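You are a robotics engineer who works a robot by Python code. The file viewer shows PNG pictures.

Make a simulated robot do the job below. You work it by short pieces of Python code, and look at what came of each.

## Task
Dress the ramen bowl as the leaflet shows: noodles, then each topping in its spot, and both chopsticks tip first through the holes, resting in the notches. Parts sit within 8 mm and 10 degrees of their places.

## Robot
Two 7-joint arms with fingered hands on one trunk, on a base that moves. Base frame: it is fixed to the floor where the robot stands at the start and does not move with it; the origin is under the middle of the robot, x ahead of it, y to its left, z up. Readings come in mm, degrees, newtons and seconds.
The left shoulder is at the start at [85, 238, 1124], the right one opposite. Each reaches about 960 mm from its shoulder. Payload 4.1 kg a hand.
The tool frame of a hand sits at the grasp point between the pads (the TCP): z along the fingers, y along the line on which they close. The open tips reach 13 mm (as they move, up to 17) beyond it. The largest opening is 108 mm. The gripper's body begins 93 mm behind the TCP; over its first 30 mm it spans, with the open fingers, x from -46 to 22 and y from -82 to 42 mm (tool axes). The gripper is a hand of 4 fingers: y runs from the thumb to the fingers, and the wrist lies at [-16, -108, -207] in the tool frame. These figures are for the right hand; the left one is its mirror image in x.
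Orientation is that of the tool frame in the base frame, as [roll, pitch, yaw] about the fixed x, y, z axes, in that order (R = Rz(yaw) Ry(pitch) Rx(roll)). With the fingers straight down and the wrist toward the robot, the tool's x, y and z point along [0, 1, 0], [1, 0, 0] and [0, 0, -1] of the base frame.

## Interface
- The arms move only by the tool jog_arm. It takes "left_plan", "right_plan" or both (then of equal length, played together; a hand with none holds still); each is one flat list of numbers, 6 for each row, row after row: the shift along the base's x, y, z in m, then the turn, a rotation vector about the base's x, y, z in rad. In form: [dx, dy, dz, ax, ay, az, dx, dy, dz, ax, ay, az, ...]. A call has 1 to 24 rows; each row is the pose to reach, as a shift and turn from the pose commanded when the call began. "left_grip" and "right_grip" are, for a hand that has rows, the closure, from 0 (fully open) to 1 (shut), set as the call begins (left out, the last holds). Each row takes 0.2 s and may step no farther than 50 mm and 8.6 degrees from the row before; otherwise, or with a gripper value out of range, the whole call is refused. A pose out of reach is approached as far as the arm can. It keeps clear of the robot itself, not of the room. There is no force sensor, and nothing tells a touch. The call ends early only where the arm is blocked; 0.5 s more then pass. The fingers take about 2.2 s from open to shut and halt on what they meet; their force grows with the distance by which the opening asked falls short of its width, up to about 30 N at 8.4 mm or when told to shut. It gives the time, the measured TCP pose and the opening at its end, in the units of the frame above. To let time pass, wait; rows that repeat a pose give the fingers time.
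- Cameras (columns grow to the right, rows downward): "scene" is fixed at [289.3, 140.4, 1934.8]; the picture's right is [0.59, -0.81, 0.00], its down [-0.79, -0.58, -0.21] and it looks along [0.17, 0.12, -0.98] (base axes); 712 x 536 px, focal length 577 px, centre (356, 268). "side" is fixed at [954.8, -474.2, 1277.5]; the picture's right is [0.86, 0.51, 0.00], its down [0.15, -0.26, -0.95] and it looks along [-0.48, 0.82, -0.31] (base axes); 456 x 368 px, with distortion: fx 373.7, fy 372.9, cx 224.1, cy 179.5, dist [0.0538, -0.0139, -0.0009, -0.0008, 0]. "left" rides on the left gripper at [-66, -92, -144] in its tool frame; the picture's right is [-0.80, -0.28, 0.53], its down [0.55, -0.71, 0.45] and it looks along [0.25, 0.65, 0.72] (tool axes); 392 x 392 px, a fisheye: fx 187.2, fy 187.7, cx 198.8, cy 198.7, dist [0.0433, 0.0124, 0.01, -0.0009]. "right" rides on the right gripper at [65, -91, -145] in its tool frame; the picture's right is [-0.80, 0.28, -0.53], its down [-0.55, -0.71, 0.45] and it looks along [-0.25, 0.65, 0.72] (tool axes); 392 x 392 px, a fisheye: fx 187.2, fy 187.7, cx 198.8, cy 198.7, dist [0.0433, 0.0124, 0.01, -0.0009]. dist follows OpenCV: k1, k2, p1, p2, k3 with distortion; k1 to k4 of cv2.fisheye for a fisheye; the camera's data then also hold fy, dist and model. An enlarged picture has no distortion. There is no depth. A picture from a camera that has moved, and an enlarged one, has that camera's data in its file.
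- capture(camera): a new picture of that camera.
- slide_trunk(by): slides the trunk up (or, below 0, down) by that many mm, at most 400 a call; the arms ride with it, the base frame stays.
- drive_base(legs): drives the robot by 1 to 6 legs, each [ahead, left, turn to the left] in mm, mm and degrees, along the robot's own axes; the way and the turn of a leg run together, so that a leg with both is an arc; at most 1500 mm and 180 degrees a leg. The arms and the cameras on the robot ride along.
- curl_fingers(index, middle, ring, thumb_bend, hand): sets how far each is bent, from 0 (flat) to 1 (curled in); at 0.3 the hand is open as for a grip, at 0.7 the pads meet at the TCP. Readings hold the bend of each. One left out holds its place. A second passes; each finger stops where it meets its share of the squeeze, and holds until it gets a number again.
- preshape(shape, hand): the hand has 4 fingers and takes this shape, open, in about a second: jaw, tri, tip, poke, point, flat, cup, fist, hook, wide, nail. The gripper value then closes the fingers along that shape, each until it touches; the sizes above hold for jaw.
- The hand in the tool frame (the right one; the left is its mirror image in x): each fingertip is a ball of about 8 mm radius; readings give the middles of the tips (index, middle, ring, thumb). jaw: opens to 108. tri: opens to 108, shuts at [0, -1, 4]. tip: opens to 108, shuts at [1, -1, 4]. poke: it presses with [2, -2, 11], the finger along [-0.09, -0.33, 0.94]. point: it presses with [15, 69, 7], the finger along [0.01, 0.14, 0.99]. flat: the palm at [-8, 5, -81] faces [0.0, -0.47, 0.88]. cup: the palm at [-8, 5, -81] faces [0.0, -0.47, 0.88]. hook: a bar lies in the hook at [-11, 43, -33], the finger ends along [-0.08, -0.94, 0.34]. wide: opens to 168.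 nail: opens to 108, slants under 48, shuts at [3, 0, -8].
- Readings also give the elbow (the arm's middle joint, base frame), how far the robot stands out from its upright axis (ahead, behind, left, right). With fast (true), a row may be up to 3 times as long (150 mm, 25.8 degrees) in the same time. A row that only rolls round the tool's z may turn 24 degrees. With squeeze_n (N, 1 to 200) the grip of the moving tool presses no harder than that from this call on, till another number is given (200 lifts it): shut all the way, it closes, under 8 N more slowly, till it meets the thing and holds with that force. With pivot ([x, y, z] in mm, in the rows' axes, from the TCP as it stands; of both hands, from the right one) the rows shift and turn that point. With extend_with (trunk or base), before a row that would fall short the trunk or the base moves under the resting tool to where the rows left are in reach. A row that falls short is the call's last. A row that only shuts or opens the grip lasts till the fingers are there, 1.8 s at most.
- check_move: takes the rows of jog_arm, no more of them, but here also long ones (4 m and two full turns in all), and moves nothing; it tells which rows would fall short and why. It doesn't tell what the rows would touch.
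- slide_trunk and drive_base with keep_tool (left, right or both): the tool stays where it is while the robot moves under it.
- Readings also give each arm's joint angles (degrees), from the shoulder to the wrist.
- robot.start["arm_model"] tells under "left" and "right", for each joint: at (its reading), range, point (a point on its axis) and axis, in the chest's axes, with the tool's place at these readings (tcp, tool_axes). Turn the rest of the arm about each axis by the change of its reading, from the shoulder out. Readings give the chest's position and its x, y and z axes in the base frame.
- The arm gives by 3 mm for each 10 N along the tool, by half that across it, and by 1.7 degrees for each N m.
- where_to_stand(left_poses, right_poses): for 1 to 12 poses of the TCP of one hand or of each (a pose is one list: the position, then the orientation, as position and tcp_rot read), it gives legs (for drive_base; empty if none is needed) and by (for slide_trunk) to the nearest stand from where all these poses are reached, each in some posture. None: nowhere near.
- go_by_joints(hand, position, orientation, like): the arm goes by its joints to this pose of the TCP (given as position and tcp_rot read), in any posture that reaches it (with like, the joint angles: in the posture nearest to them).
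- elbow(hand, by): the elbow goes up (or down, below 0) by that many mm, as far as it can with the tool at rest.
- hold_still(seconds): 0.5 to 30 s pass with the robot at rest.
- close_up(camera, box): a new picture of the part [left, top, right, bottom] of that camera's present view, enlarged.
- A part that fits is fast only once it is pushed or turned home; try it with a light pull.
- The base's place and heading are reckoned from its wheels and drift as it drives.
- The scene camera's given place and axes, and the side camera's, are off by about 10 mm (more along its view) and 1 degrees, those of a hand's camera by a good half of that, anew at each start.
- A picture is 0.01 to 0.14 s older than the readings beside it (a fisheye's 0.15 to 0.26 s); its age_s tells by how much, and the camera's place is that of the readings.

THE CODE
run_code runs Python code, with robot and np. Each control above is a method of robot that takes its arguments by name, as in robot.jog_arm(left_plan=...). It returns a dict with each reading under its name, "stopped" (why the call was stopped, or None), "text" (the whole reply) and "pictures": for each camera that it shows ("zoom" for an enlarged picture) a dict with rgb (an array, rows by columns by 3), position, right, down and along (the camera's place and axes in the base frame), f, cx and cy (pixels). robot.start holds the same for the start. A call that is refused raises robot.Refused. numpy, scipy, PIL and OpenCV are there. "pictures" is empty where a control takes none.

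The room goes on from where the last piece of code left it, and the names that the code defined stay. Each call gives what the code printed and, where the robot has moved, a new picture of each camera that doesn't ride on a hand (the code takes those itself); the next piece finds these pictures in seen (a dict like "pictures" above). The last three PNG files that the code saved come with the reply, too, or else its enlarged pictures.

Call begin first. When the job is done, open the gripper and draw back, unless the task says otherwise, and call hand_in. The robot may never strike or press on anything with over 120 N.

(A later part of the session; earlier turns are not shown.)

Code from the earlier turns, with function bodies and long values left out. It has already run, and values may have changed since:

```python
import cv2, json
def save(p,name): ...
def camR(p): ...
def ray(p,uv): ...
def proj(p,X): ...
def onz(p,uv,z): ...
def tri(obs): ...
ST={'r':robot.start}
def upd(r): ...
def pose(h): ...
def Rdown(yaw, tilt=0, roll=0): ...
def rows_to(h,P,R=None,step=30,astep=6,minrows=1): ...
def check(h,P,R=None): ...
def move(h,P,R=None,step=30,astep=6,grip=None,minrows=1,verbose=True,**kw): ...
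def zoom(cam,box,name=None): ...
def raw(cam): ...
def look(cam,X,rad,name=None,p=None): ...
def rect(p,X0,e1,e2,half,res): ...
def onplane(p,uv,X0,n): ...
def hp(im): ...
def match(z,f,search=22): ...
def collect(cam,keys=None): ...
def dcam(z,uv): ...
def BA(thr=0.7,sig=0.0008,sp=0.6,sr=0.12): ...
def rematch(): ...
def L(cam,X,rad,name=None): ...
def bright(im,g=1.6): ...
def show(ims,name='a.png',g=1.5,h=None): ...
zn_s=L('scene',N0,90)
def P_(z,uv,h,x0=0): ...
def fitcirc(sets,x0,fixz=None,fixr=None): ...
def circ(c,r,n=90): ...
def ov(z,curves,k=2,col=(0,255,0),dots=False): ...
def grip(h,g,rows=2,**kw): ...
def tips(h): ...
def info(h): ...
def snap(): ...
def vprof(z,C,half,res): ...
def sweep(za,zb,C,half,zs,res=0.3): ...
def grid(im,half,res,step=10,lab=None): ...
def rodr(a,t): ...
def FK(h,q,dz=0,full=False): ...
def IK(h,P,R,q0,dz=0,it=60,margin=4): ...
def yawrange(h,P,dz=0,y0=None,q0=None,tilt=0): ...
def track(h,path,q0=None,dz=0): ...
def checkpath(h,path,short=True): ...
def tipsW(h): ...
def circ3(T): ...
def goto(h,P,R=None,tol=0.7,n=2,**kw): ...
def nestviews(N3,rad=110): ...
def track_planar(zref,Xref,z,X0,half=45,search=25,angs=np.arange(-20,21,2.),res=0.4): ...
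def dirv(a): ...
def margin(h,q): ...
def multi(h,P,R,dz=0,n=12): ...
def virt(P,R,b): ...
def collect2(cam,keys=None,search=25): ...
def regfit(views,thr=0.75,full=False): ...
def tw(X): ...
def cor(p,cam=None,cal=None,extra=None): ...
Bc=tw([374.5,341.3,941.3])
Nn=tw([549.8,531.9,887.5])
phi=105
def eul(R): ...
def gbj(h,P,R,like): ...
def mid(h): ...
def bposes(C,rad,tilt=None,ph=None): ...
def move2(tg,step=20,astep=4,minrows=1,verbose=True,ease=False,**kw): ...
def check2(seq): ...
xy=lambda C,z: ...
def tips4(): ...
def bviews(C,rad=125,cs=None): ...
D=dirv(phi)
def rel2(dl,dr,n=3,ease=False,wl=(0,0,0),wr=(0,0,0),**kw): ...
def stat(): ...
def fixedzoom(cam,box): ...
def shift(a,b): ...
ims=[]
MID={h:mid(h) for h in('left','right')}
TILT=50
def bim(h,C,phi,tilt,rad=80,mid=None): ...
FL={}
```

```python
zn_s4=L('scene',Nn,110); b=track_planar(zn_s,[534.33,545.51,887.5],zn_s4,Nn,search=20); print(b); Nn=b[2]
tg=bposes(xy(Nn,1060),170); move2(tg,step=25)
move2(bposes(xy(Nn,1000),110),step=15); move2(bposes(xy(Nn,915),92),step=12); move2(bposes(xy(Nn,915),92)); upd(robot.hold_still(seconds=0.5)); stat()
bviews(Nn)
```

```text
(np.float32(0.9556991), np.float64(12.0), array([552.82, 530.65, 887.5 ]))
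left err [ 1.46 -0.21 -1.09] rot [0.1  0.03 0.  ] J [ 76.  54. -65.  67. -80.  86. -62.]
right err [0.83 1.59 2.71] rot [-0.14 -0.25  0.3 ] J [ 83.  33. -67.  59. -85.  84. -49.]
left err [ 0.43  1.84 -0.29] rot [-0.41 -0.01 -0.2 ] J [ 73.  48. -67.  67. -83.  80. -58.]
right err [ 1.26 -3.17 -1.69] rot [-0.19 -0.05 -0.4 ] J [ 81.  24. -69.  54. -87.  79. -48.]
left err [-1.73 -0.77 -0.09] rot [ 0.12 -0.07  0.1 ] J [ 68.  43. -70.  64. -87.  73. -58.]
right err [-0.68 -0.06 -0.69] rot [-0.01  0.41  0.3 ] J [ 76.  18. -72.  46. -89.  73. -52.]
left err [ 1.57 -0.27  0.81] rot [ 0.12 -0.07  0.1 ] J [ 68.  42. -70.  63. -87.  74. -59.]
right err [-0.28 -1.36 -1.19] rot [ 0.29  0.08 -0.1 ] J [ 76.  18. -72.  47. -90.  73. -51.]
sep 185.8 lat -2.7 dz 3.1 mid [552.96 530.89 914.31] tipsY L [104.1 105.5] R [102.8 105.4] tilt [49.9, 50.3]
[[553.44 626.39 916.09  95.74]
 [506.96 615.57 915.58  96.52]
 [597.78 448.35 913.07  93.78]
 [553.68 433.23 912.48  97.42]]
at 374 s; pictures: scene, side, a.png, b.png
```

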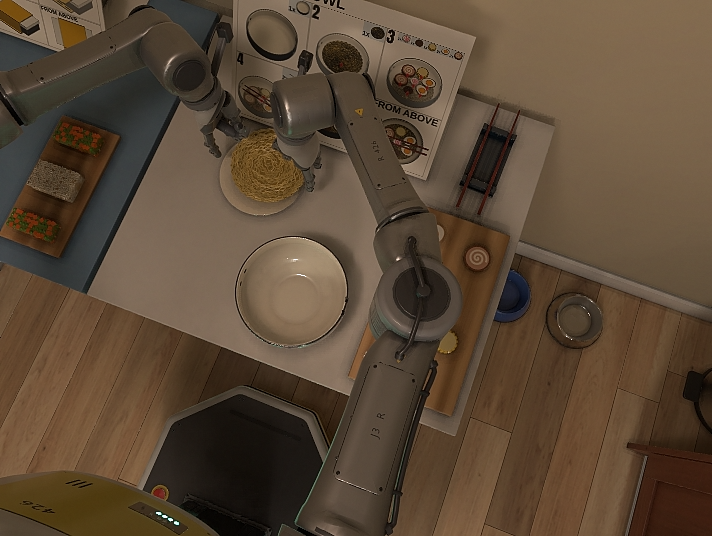

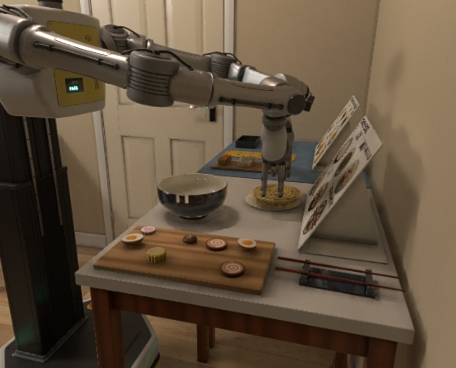

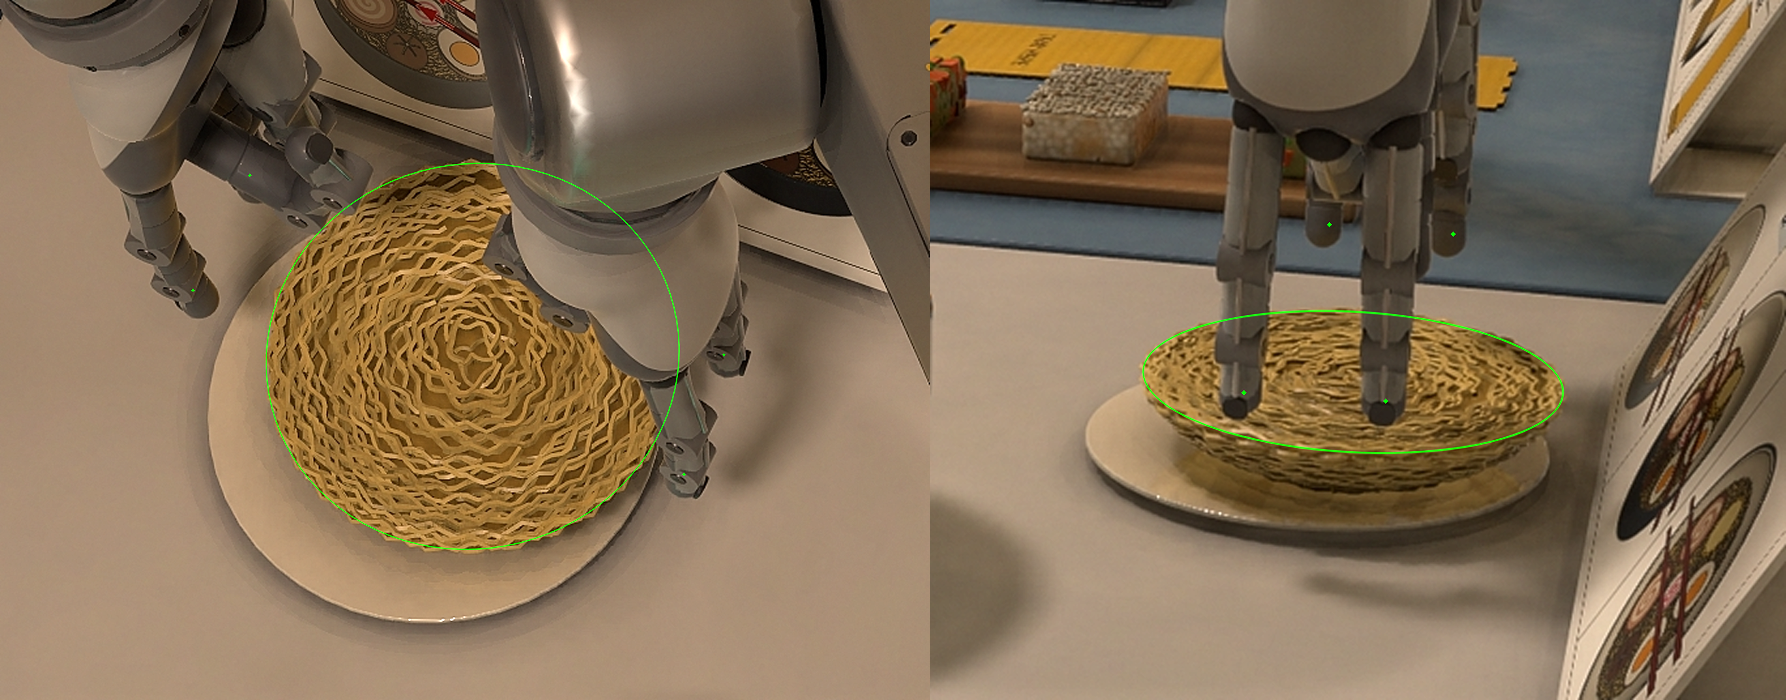

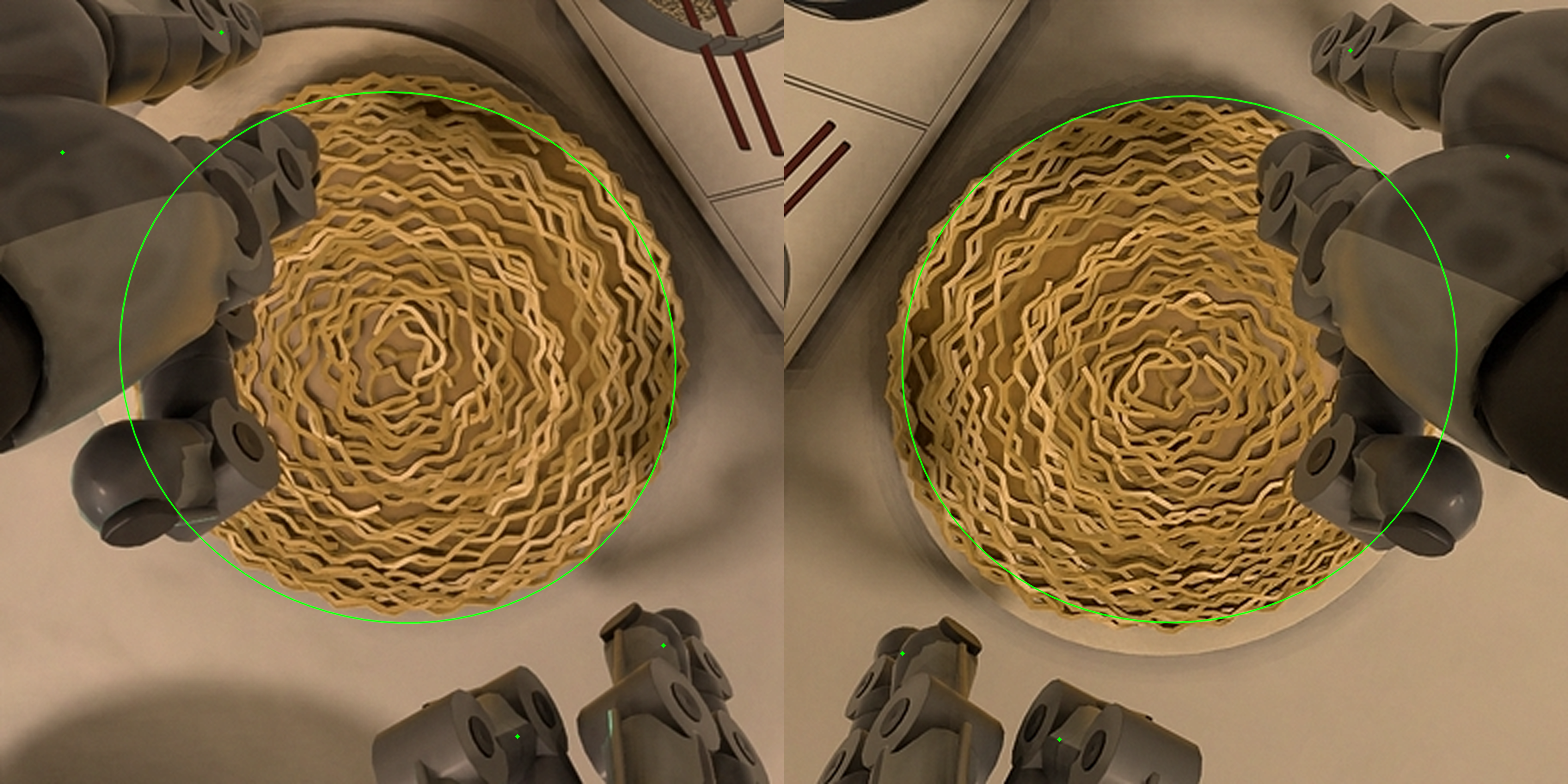

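```python
move2(bposes(xy(Nn,881),90),step=8); move2(bposes(xy(Nn,881),85),step=3); stat()
for i in range(4):
    rel2(-3*D,3*D,n=3); stat()
upd(robot.hold_still(seconds=1)); stat()
boxS=None
def nestpos(X0,search=12): 
    z=L('scene',X0,110); return z
pc=cor(raw('right'),'right'); uv=proj(pc,circ(Nn,85)); boxR=[*uv.min(0),*uv.max(0)]
pc=cor(raw('left'),'left'); uv=proj(pc,circ(Nn,85)); boxL=[*uv.min(0),*uv.max(0)]
z0=fixedzoom('right',boxR); y0=fixedzoom('left',boxL)
rel2([0,0,12],[0,0,12],n=6); stat()
print(shift(z0,fixedzoom('right',boxR)),shift(y0,fixedzoom('left',boxL)))
upd(robot.hold_still(seconds=8)); stat()
print(shift(z0,fixedzoom('right',boxR)),shift(y0,fixedzoom('left',boxL)))
bviews(Nn+[0,0,12])
```

```text
left err [-1.45 -2.44  0.71] rot [-0.07 -0.12  0.2 ] J [ 66.  41. -70.  61. -88.  71. -60.]
right err [0.04 2.61 0.51] rot [-0.14 -0.24 -0.1 ] J [ 75.  16. -72.  43. -90.  71. -53.]
left err [ 1.66  0.99 -0.49] rot [-0.03  0.1  -0.4 ] J [ 66.  40. -70.  60. -88.  71. -61.]
right err [-0.67  0.78 -1.29] rot [-0.14 -0.24 -0.1 ] J [ 75.  15. -73.  42. -90.  70. -53.]
sep 171.3 lat -3.1 dz 1.0 mid [553.28 532.36 879.9 ] tipsY L [104.1 105.5] R [102.8 105.4] tilt [50.0, 49.8]
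sep 164.7 lat -0.5 dz -1.6 mid [552.66 531.36 881.09] tipsY L [104.1 105.5] R [102.8 105.4] tilt [50.0, 49.8]
sep 162.7 lat -1.5 dz -2.8 mid [552.26 532.06 881.18] tipsY L [105.  105.5] R [102.8 105.4] tilt [50.1, 49.7]
sep 157.6 lat -0.3 dz 0.1 mid [552.73 532.49 881.86] tipsY L [104.8 105.5] R [103.4 105.4] tilt [49.8, 49.7]
sep 156.2 lat -0.2 dz 1.0 mid [552.68 532.1  883.09] tipsY L [105.5 105.5] R [105.2 105.7] tilt [49.5, 49.6]
sep 155.4 lat -0.2 dz 0.1 mid [552.55 531.5  882.65] tipsY L [105.3 105.9] R [105.2 105.7] tilt [49.5, 49.6]
sep 155.4 lat -0.3 dz -1.7 mid [553.1  531.4  892.58] tipsY L [105.8 105.9] R [105.4 105.7] tilt [49.5, 49.6]
(0, 0, 0.57) (0, 0, 0.55)
sep 155.1 lat -0.2 dz -1.8 mid [552.99 531.41 892.53] tipsY L [105.9 105.9] R [105.4 105.7] tilt [49.7, 49.6]
(0, 0, 0.54) (-1, 0, 0.52)
[[555.95 612.98 892.14  82.39]
 [510.12 599.69 891.1   81.18]
 [596.56 462.07 894.29  81.35]
 [549.33 450.92 892.59  79.8 ]]
at 392 s; pictures: scene, side, a.png, b.png
```

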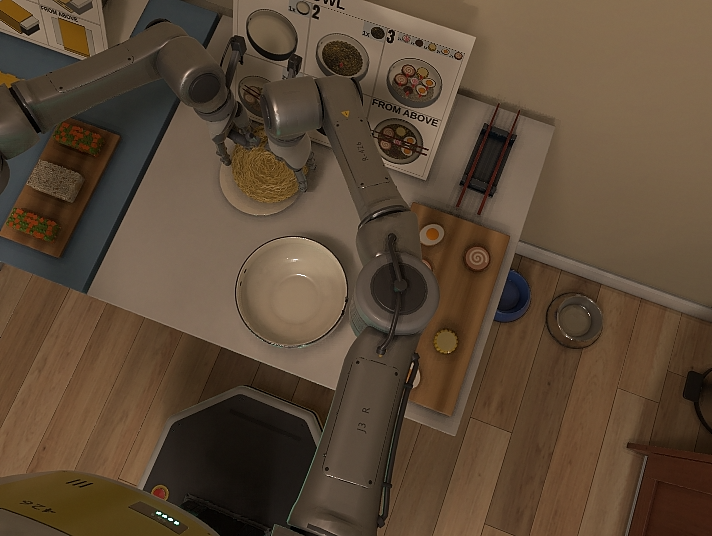

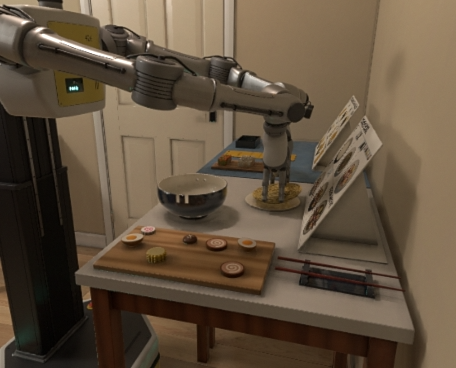

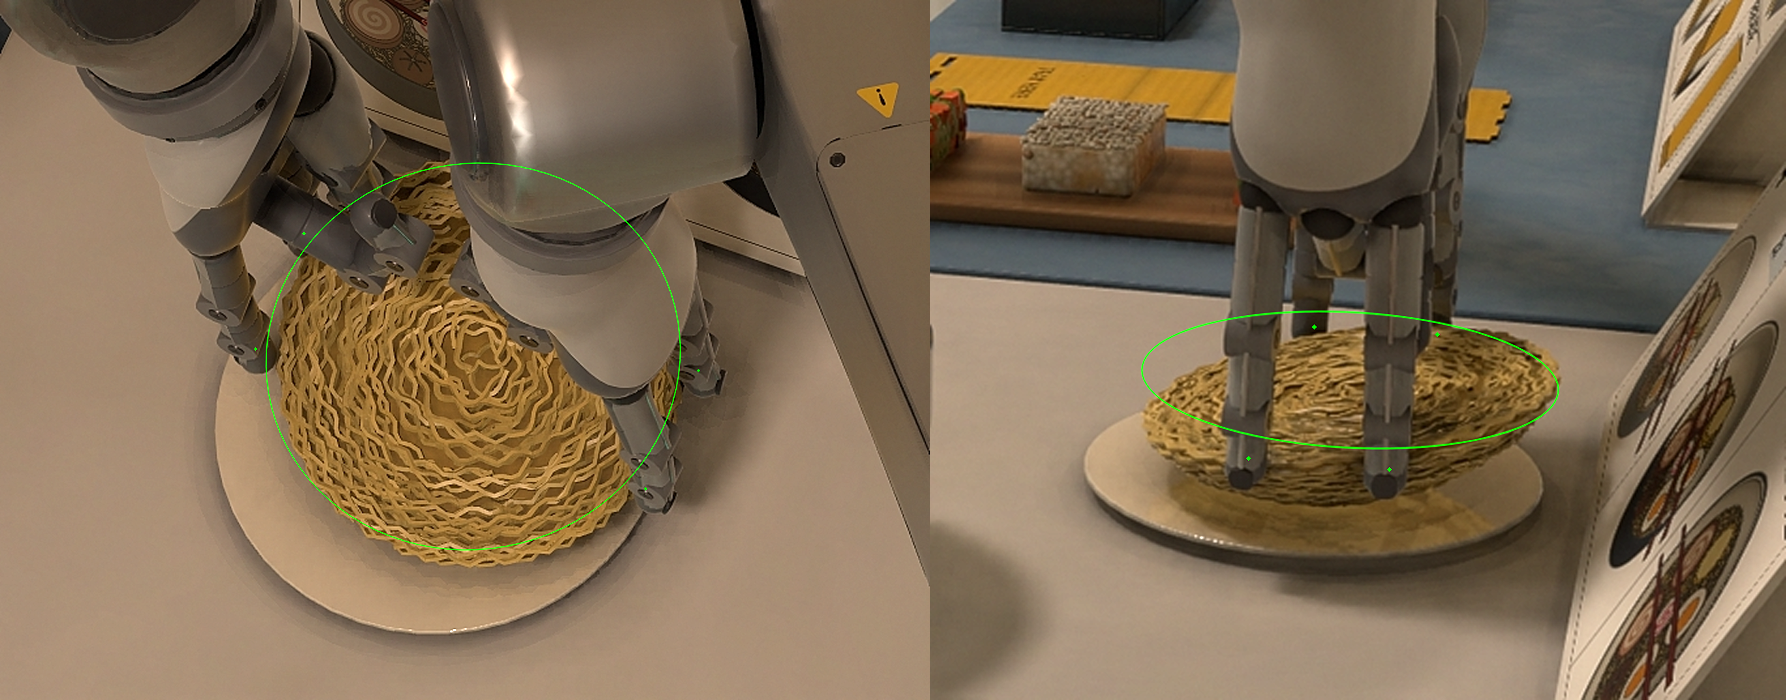

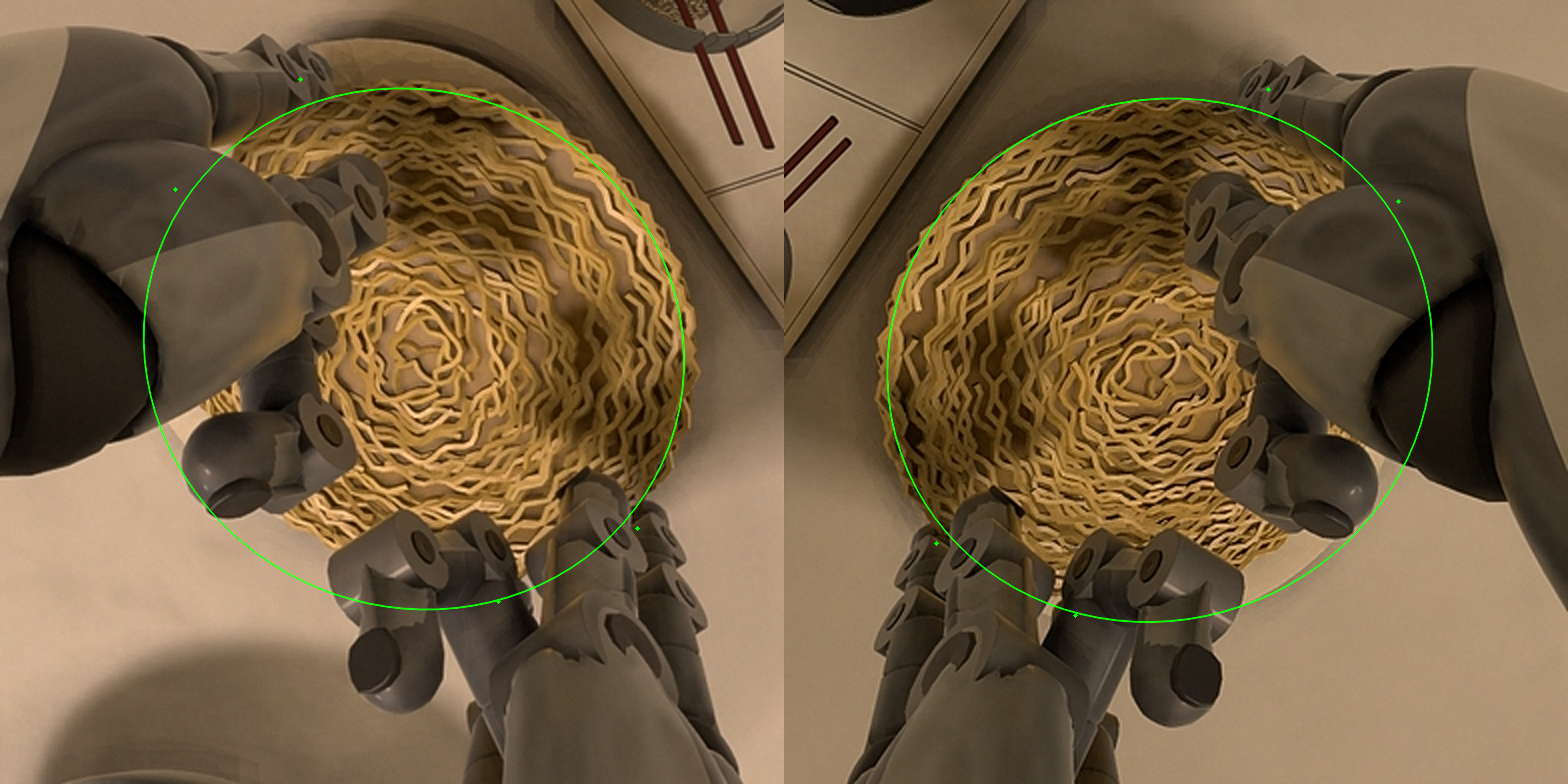

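```python
rel2([0,0,-12],[0,0,-12],n=6); rel2(10*D,-10*D,n=5); upd(robot.hold_still(seconds=1)); stat()
TILT=48.5
move2(bposes(xy(Nn,880),87),step=2); move2(bposes(xy(Nn,880),85),step=2); upd(robot.hold_still(seconds=0.5)); stat()
bviews(Nn)
```

```text
sep 166.5 lat 1.3 dz -1.1 mid [552.39 531.19 880.35] tipsY L [101.4 105.8] R [102.7 105. ] tilt [50.1, 50.1]
left err [ 2.75 -0.66  1.27] rot [ 0.02  0.32 -0.2 ] J [ 67.  39. -71.  59. -89.  72. -60.]
right err [-1.27 -0.75  0.09] rot [ 0.15 -0.17 -0.3 ] J [ 75.  15. -73.  42. -91.  71. -52.]
left err [-1.66  2.07 -0.23] rot [ 0.32 -0.02  0.5 ] J [ 67.  40. -71.  61. -89.  71. -58.]
right err [ 1.55 -0.48  1.19] rot [ 0.17 -0.26  0.  ] J [ 75.  14. -73.  41. -91.  71. -53.]
sep 173.9 lat 4.9 dz -0.4 mid [552.05 531.39 880.7 ] tipsY L [101.4 105.8] R [102.7 105. ] tilt [48.3, 48.6]
[[551.55 619.35 881.64  88.71]
 [502.85 610.12 879.34  93.88]
 [599.65 455.31 881.56  88.71]
 [554.17 440.77 880.25  89.88]]
at 398 s; pictures: scene, side, a.png, b.png
```

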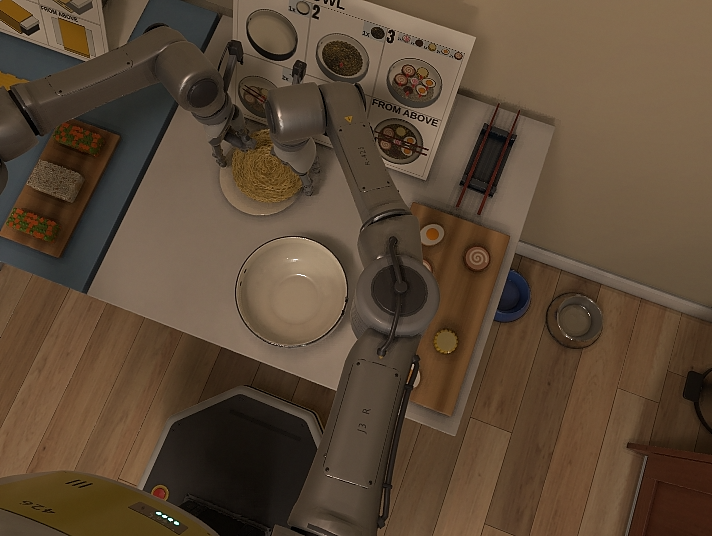

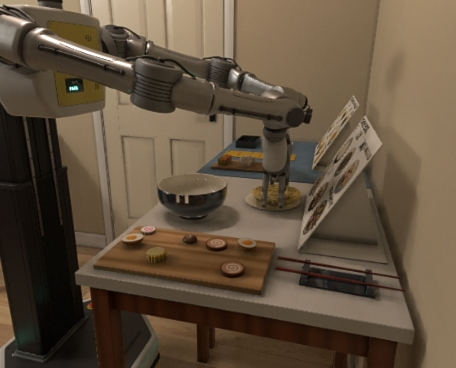

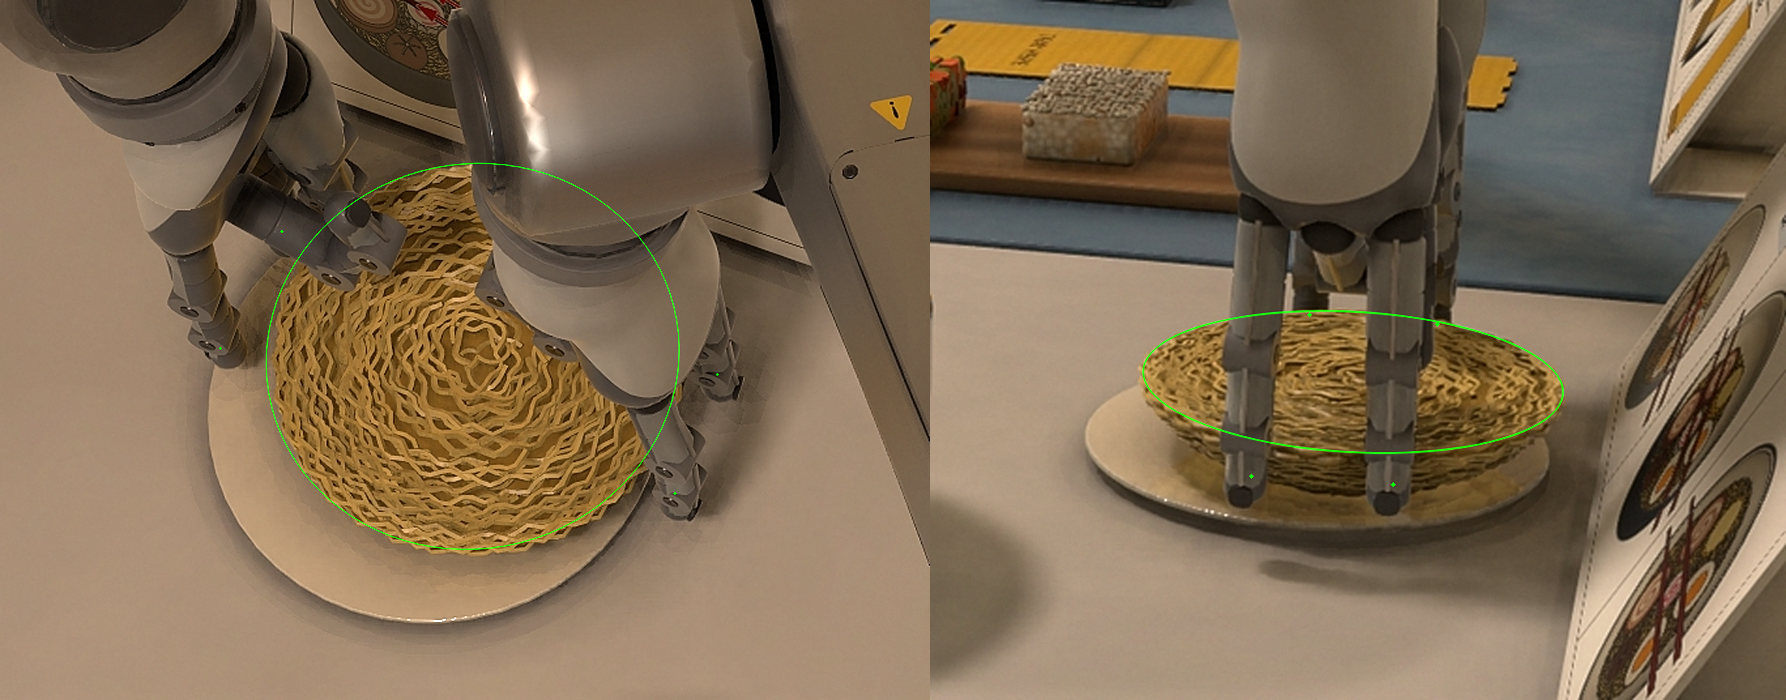

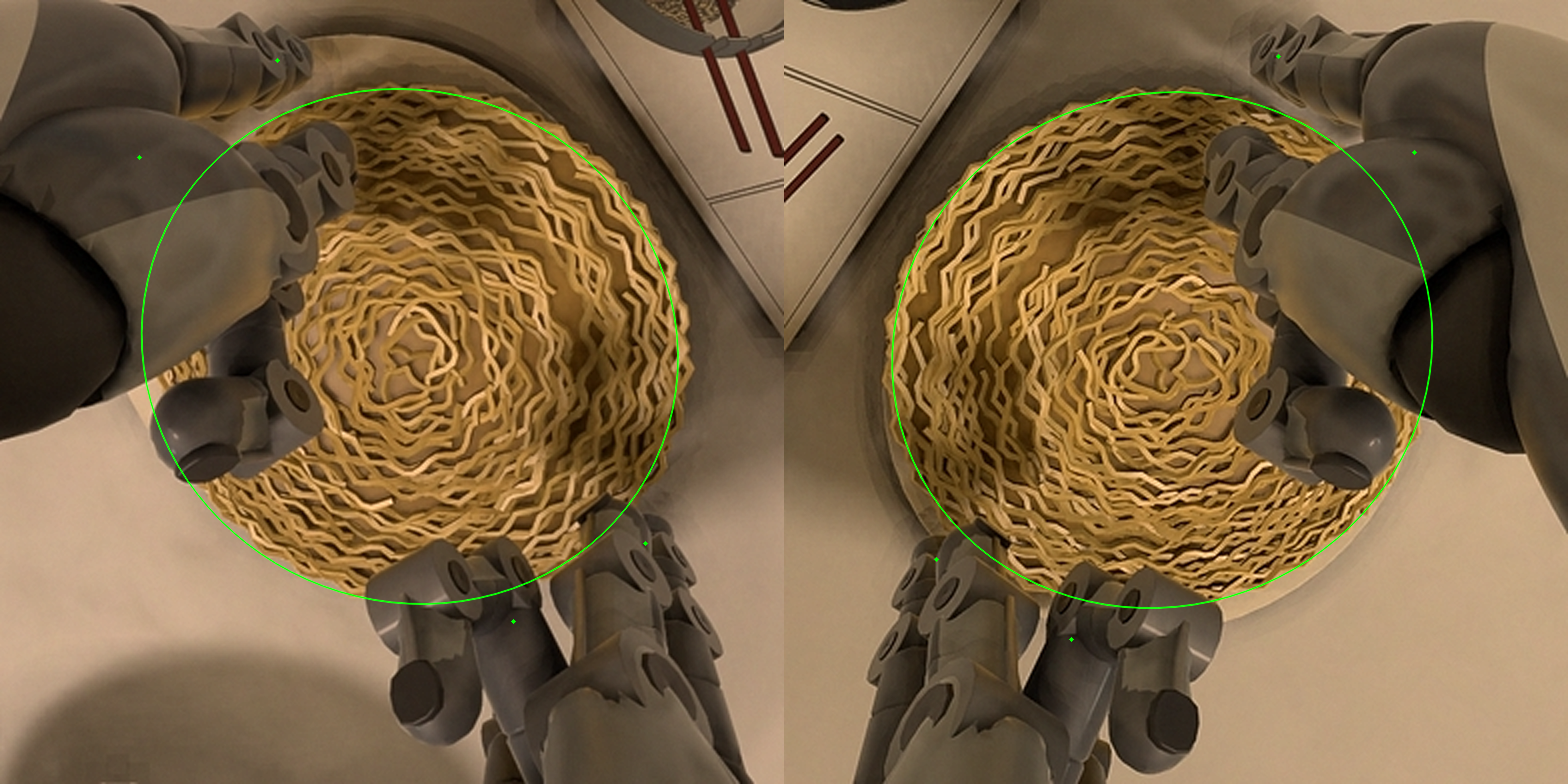

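```python
Vv=dirv(15)
rel2(-6*D+2.5*Vv,4*D-1.5*Vv,n=3,squeeze_n=18); stat()
upd(robot.curl_fingers(index=0.015,ring=0.02,hand='left')); stat()
upd(robot.curl_fingers(index=0.13,ring=0.13,hand='right')); stat()
upd(robot.curl_fingers(index=0.13,ring=0.13,hand='left')); upd(robot.hold_still(seconds=1)); stat(); info('left'); info('right')
zs0=L('side',Nn,110)
rel2([0,0,12],[0,0,12],n=6); stat()
upd(robot.hold_still(seconds=5)); stat(); info('left'); info('right')
bviews(Nn+[0,0,12]); show([ov(zs0,[circ(Nn,75)])],'c.png')
```

```text
sep 165.1 lat 1.1 dz 0.7 mid [553.05 531.09 879.64] tipsY L [103.1 105.8] R [102.7 105. ] tilt [48.3, 48.7]
sep 165.6 lat 0.2 dz 1.2 mid [553.66 531.37 880.11] tipsY L [104.4 103.8] R [102.7 105. ] tilt [48.3, 48.6]
sep 154.0 lat 0.1 dz 0.2 mid [550.61 540.48 881.34] tipsY L [105.8 105.4] R [93.4 90.4] tilt [47.7, 47.9]
sep 154.0 lat -1.1 dz -0.6 mid [552.42 534.83 881.7 ] tipsY L [ 99.1 100.5] R [95.8 92.9] tilt [47.4, 47.4]
left fingers w 32.8 bend [0.03, 0.95, 0.04, 0.74] tips [[-11.9, 99.1, -21.6], [11.1, -12.5, -53.1], [32.9, 100.5, -20.3], [-14.1, 52.8, -29.8]]
right fingers w 29.7 bend [0.06, 0.95, 0.1, 0.74] tips [[8.8, 95.8, -17.2], [-11.3, -11.4, -52.1], [-32.2, 92.9, -14.4], [13.8, 52.9, -30.1]]
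sep 153.9 lat 1.1 dz -0.6 mid [551.67 535.53 892.66] tipsY L [100.7 101.3] R [95.3 92.6] tilt [47.4, 47.4]
sep 153.2 lat 1.7 dz -3.0 mid [551.73 534.82 893.24] tipsY L [101.2 100.1] R [95.2 92.6] tilt [47.4, 47.3]
left fingers w 32.9 bend [0.02, 0.95, 0.04, 0.74] tips [[-10.3, 101.2, -22.5], [11.1, -12.5, -53.1], [32.7, 100.1, -19.9], [-14.1, 52.8, -29.8]]
right fingers w 30.0 bend [0.06, 0.95, 0.11, 0.74] tips [[9.5, 95.2, -16.8], [-11.3, -11.4, -52.1], [-31.3, 92.6, -13.7], [13.8, 52.9, -30.1]]
[[551.44 615.57 892.25  84.93]
 [510.69 601.59 891.23  82.5 ]
 [592.61 464.42 894.83  77.26]
 [552.16 457.7  894.64  72.96]]
at 410 s; pictures: scene, side, a.png, b.png, c.png
```

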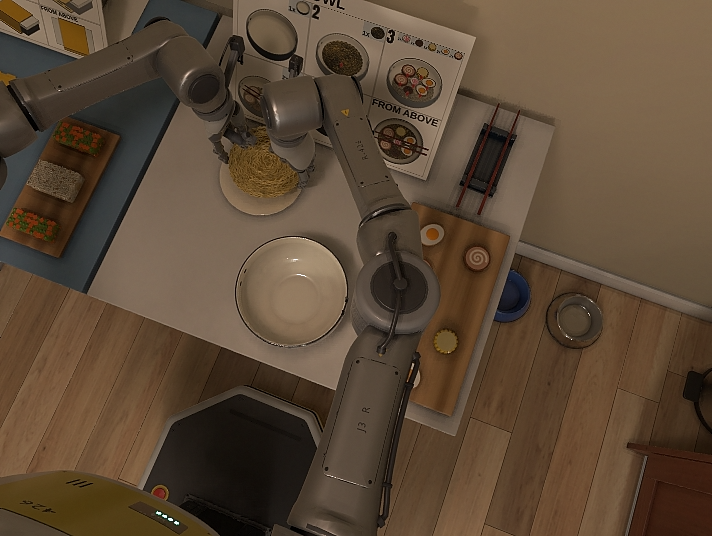

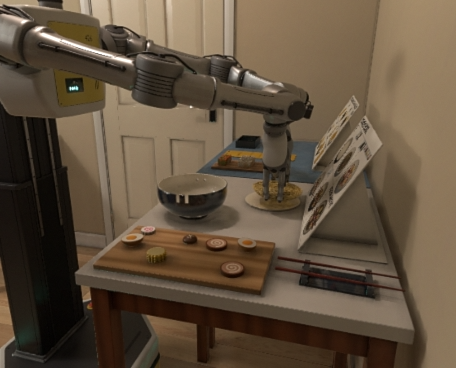

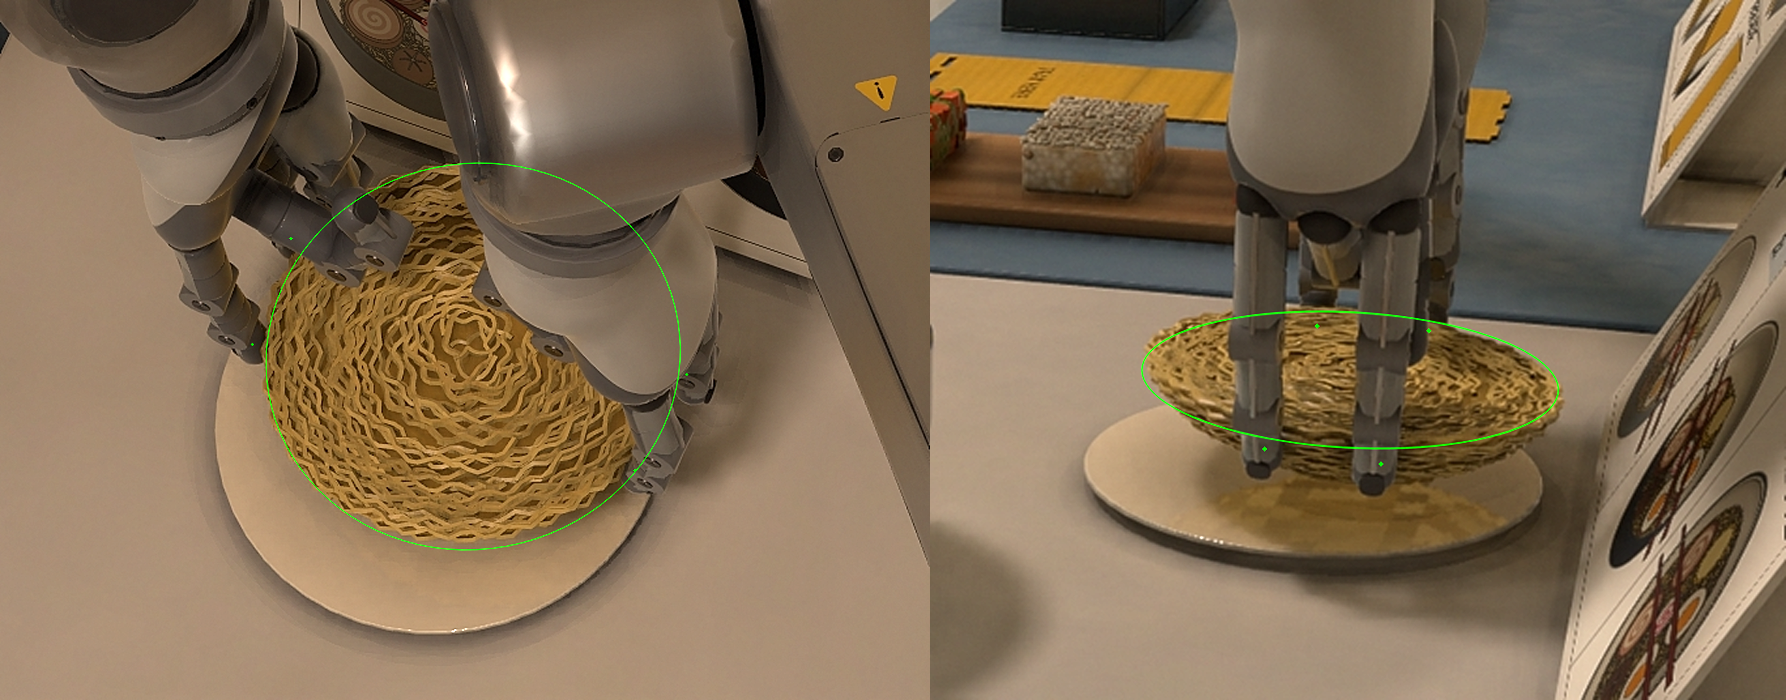

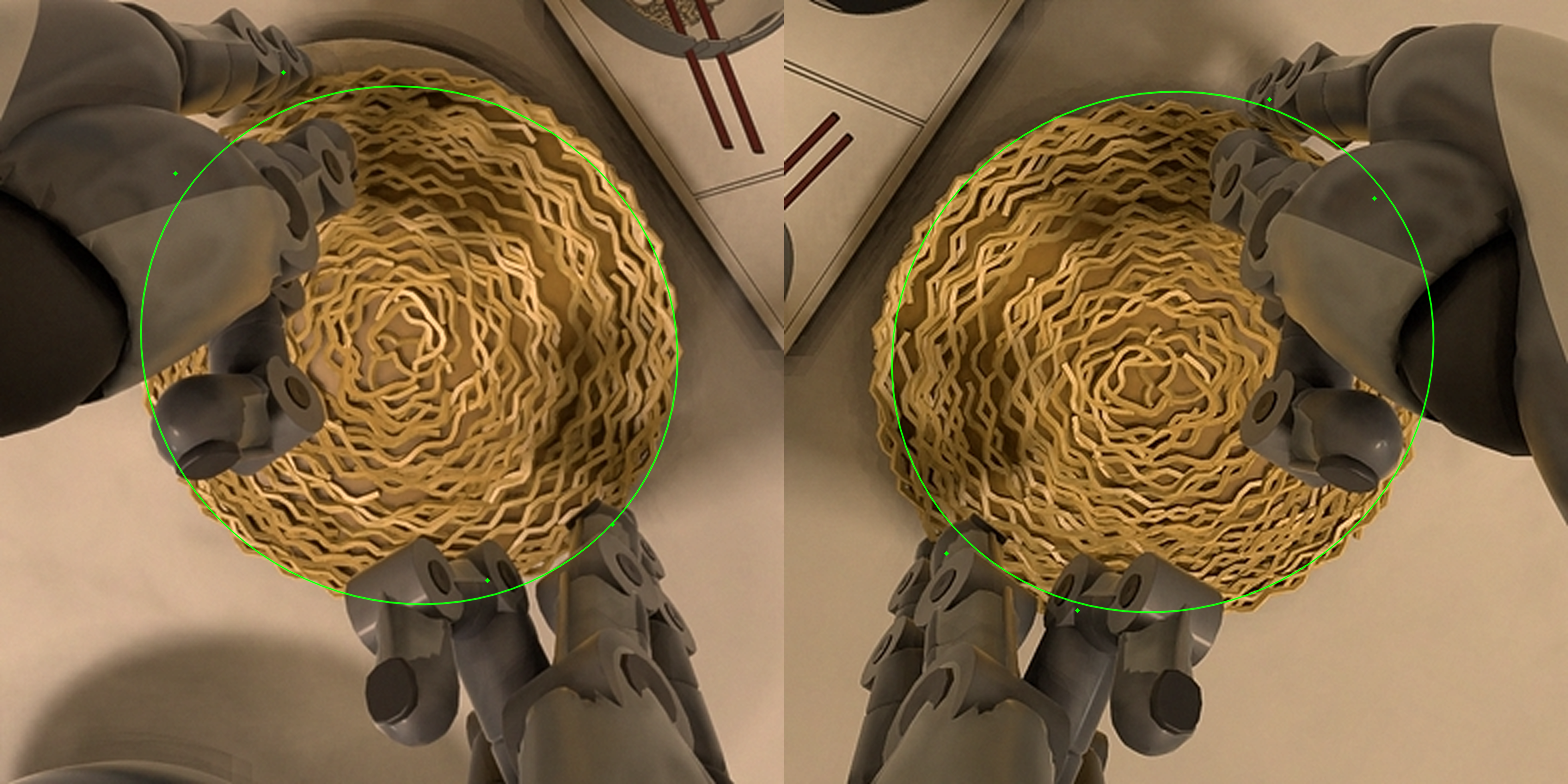

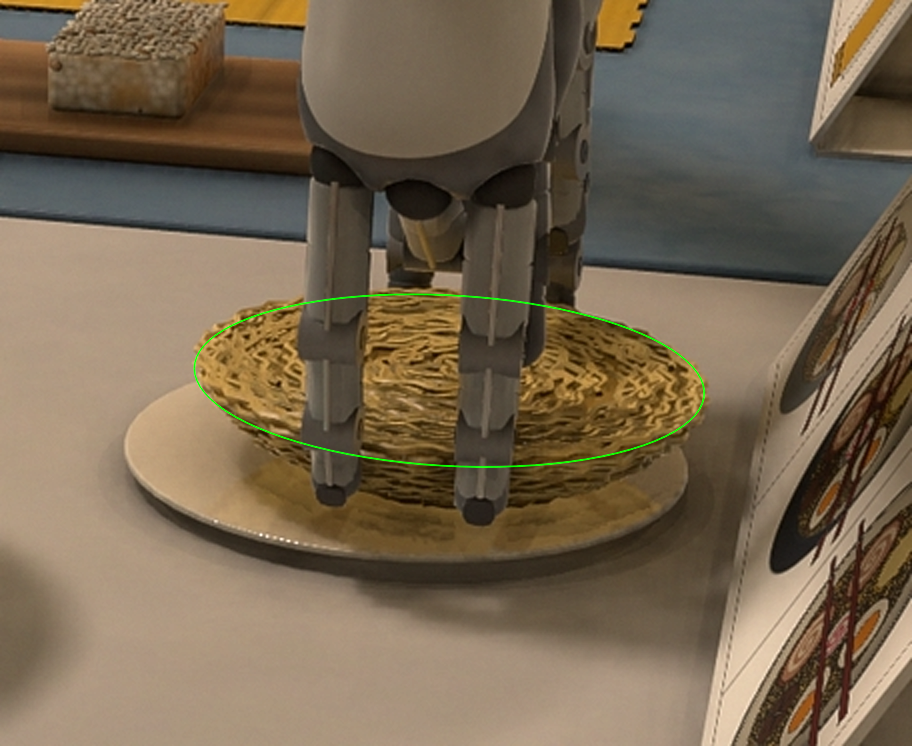

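```python
rel2([0,0,-7],[0,0,-7],n=4)
def bends(): print('  bends L',np.array(ST['r']['left_bend'])[[0,2]],'R',np.array(ST['r']['right_bend'])[[0,2]])
for i in range(3):
    rel2([0,0,0],3*D,n=3); upd(robot.hold_still(seconds=0.7)); stat(); bends()
upd(robot.curl_fingers(index=0.10,ring=0.10,hand='right')); upd(robot.hold_still(seconds=1)); stat(); bends()
bviews(Nn+[0,0,5])
```

```text
sep 154.8 lat -1.2 dz -1.6 mid [551.78 535.86 885.89] tipsY L [101.5 100.2] R [97.  94.5] tilt [47.4, 47.3]
  bends L [0.02 0.05] R [0.07 0.09]
sep 157.3 lat -1.1 dz -1.6 mid [551.73 536.03 885.45] tipsY L [101.5 100.2] R [97.9 96.3] tilt [47.3, 47.4]
  bends L [0.02 0.05] R [0.06 0.08]
sep 155.2 lat 0.1 dz -5.0 mid [552.18 534.53 885.7 ] tipsY L [101.4 100.2] R [100.5  99.2] tilt [47.5, 47.4]
  bends L [0.03 0.05] R [0.04 0.05]
sep 156.1 lat 2.2 dz -2.6 mid [554.84 534.1  886.79] tipsY L [99.7 97.7] R [100.7 100.3] tilt [47.3, 47.3]
  bends L [0.02 0.06] R [0.04 0.04]
[[553.99 616.56 885.72  85.92]
 [513.14 601.84 885.21  81.5 ]
 [593.18 461.6  889.59  79.98]
 [559.06 456.39 886.63  74.52]]
at 419 s; pictures: scene, side, a.png, b.png
```

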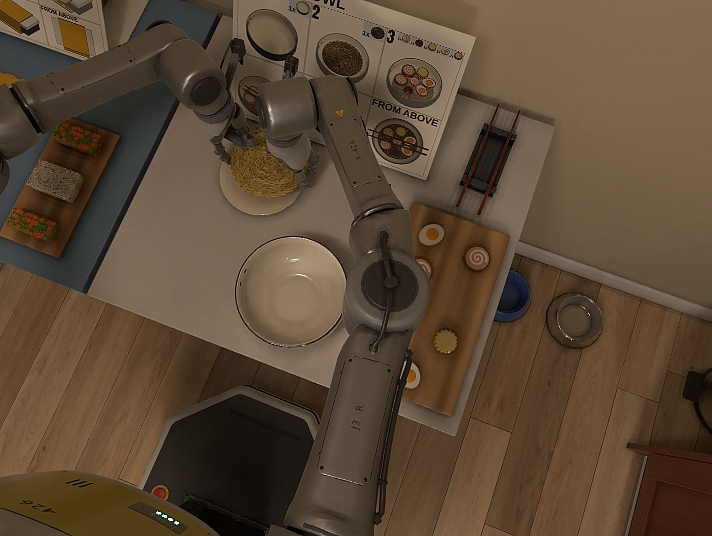

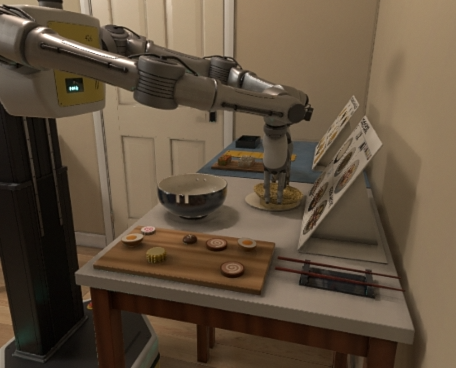

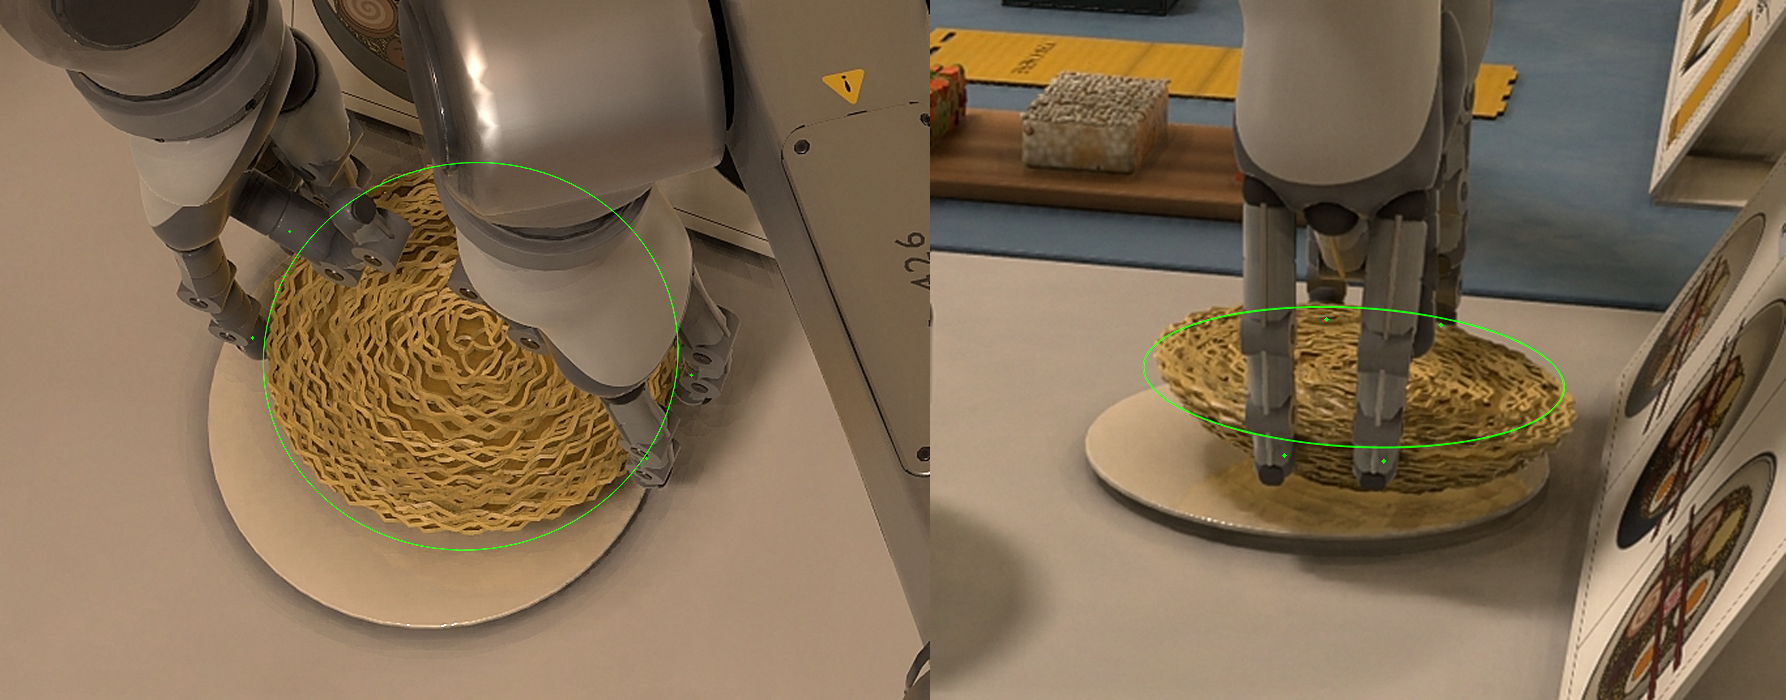

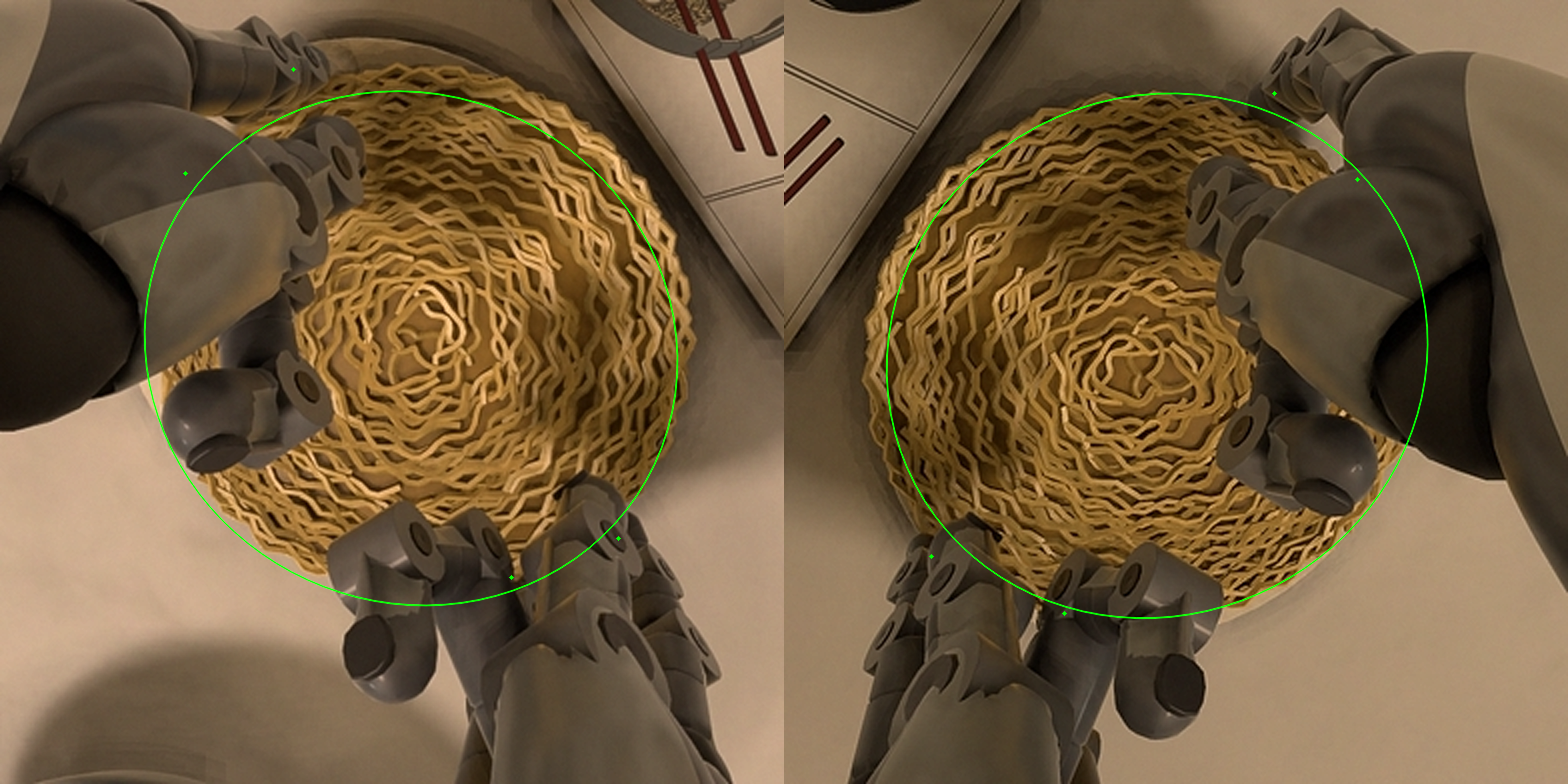

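```python
rel2([0,0,5],[0,0,5],n=3); rel2(-18*Vv,-18*Vv,n=6); rel2([0,0,-9],[0,0,-9],n=5)
rel2(8*D,-10*D,n=6)
for h in('left','right'): upd(robot.curl_fingers(index=0.0,ring=0.0,hand=h))
upd(robot.hold_still(seconds=1.5)); stat(); bends()
C0=Nn-12*Vv+3*D
z=L('scene',C0,110)
b=track_planar(zn_s,[534.33,545.51,887.5],z,C0,half=30,search=15,angs=np.arange(0,25,2.)); print(b)
Nn=b[2]; bviews(Nn)
```

```text
sep 175.6 lat -1.5 dz -0.8 mid [534.08 529.72 882.03] tipsY L [107.6 104.8] R [103.8 104.2] tilt [48.3, 48.2]
  bends L [0. 0.] R [0. 0.]
(np.float32(0.6972637), np.float64(12.0), array([542.55, 529.56, 887.5 ]))
[[534.41 623.64 882.17  94.43]
 [489.75 605.77 881.05  92.71]
 [578.91 451.12 882.54  86.46]
 [533.25 438.38 882.36  91.66]]
at 429 s; pictures: scene, side, a.png, b.png
```

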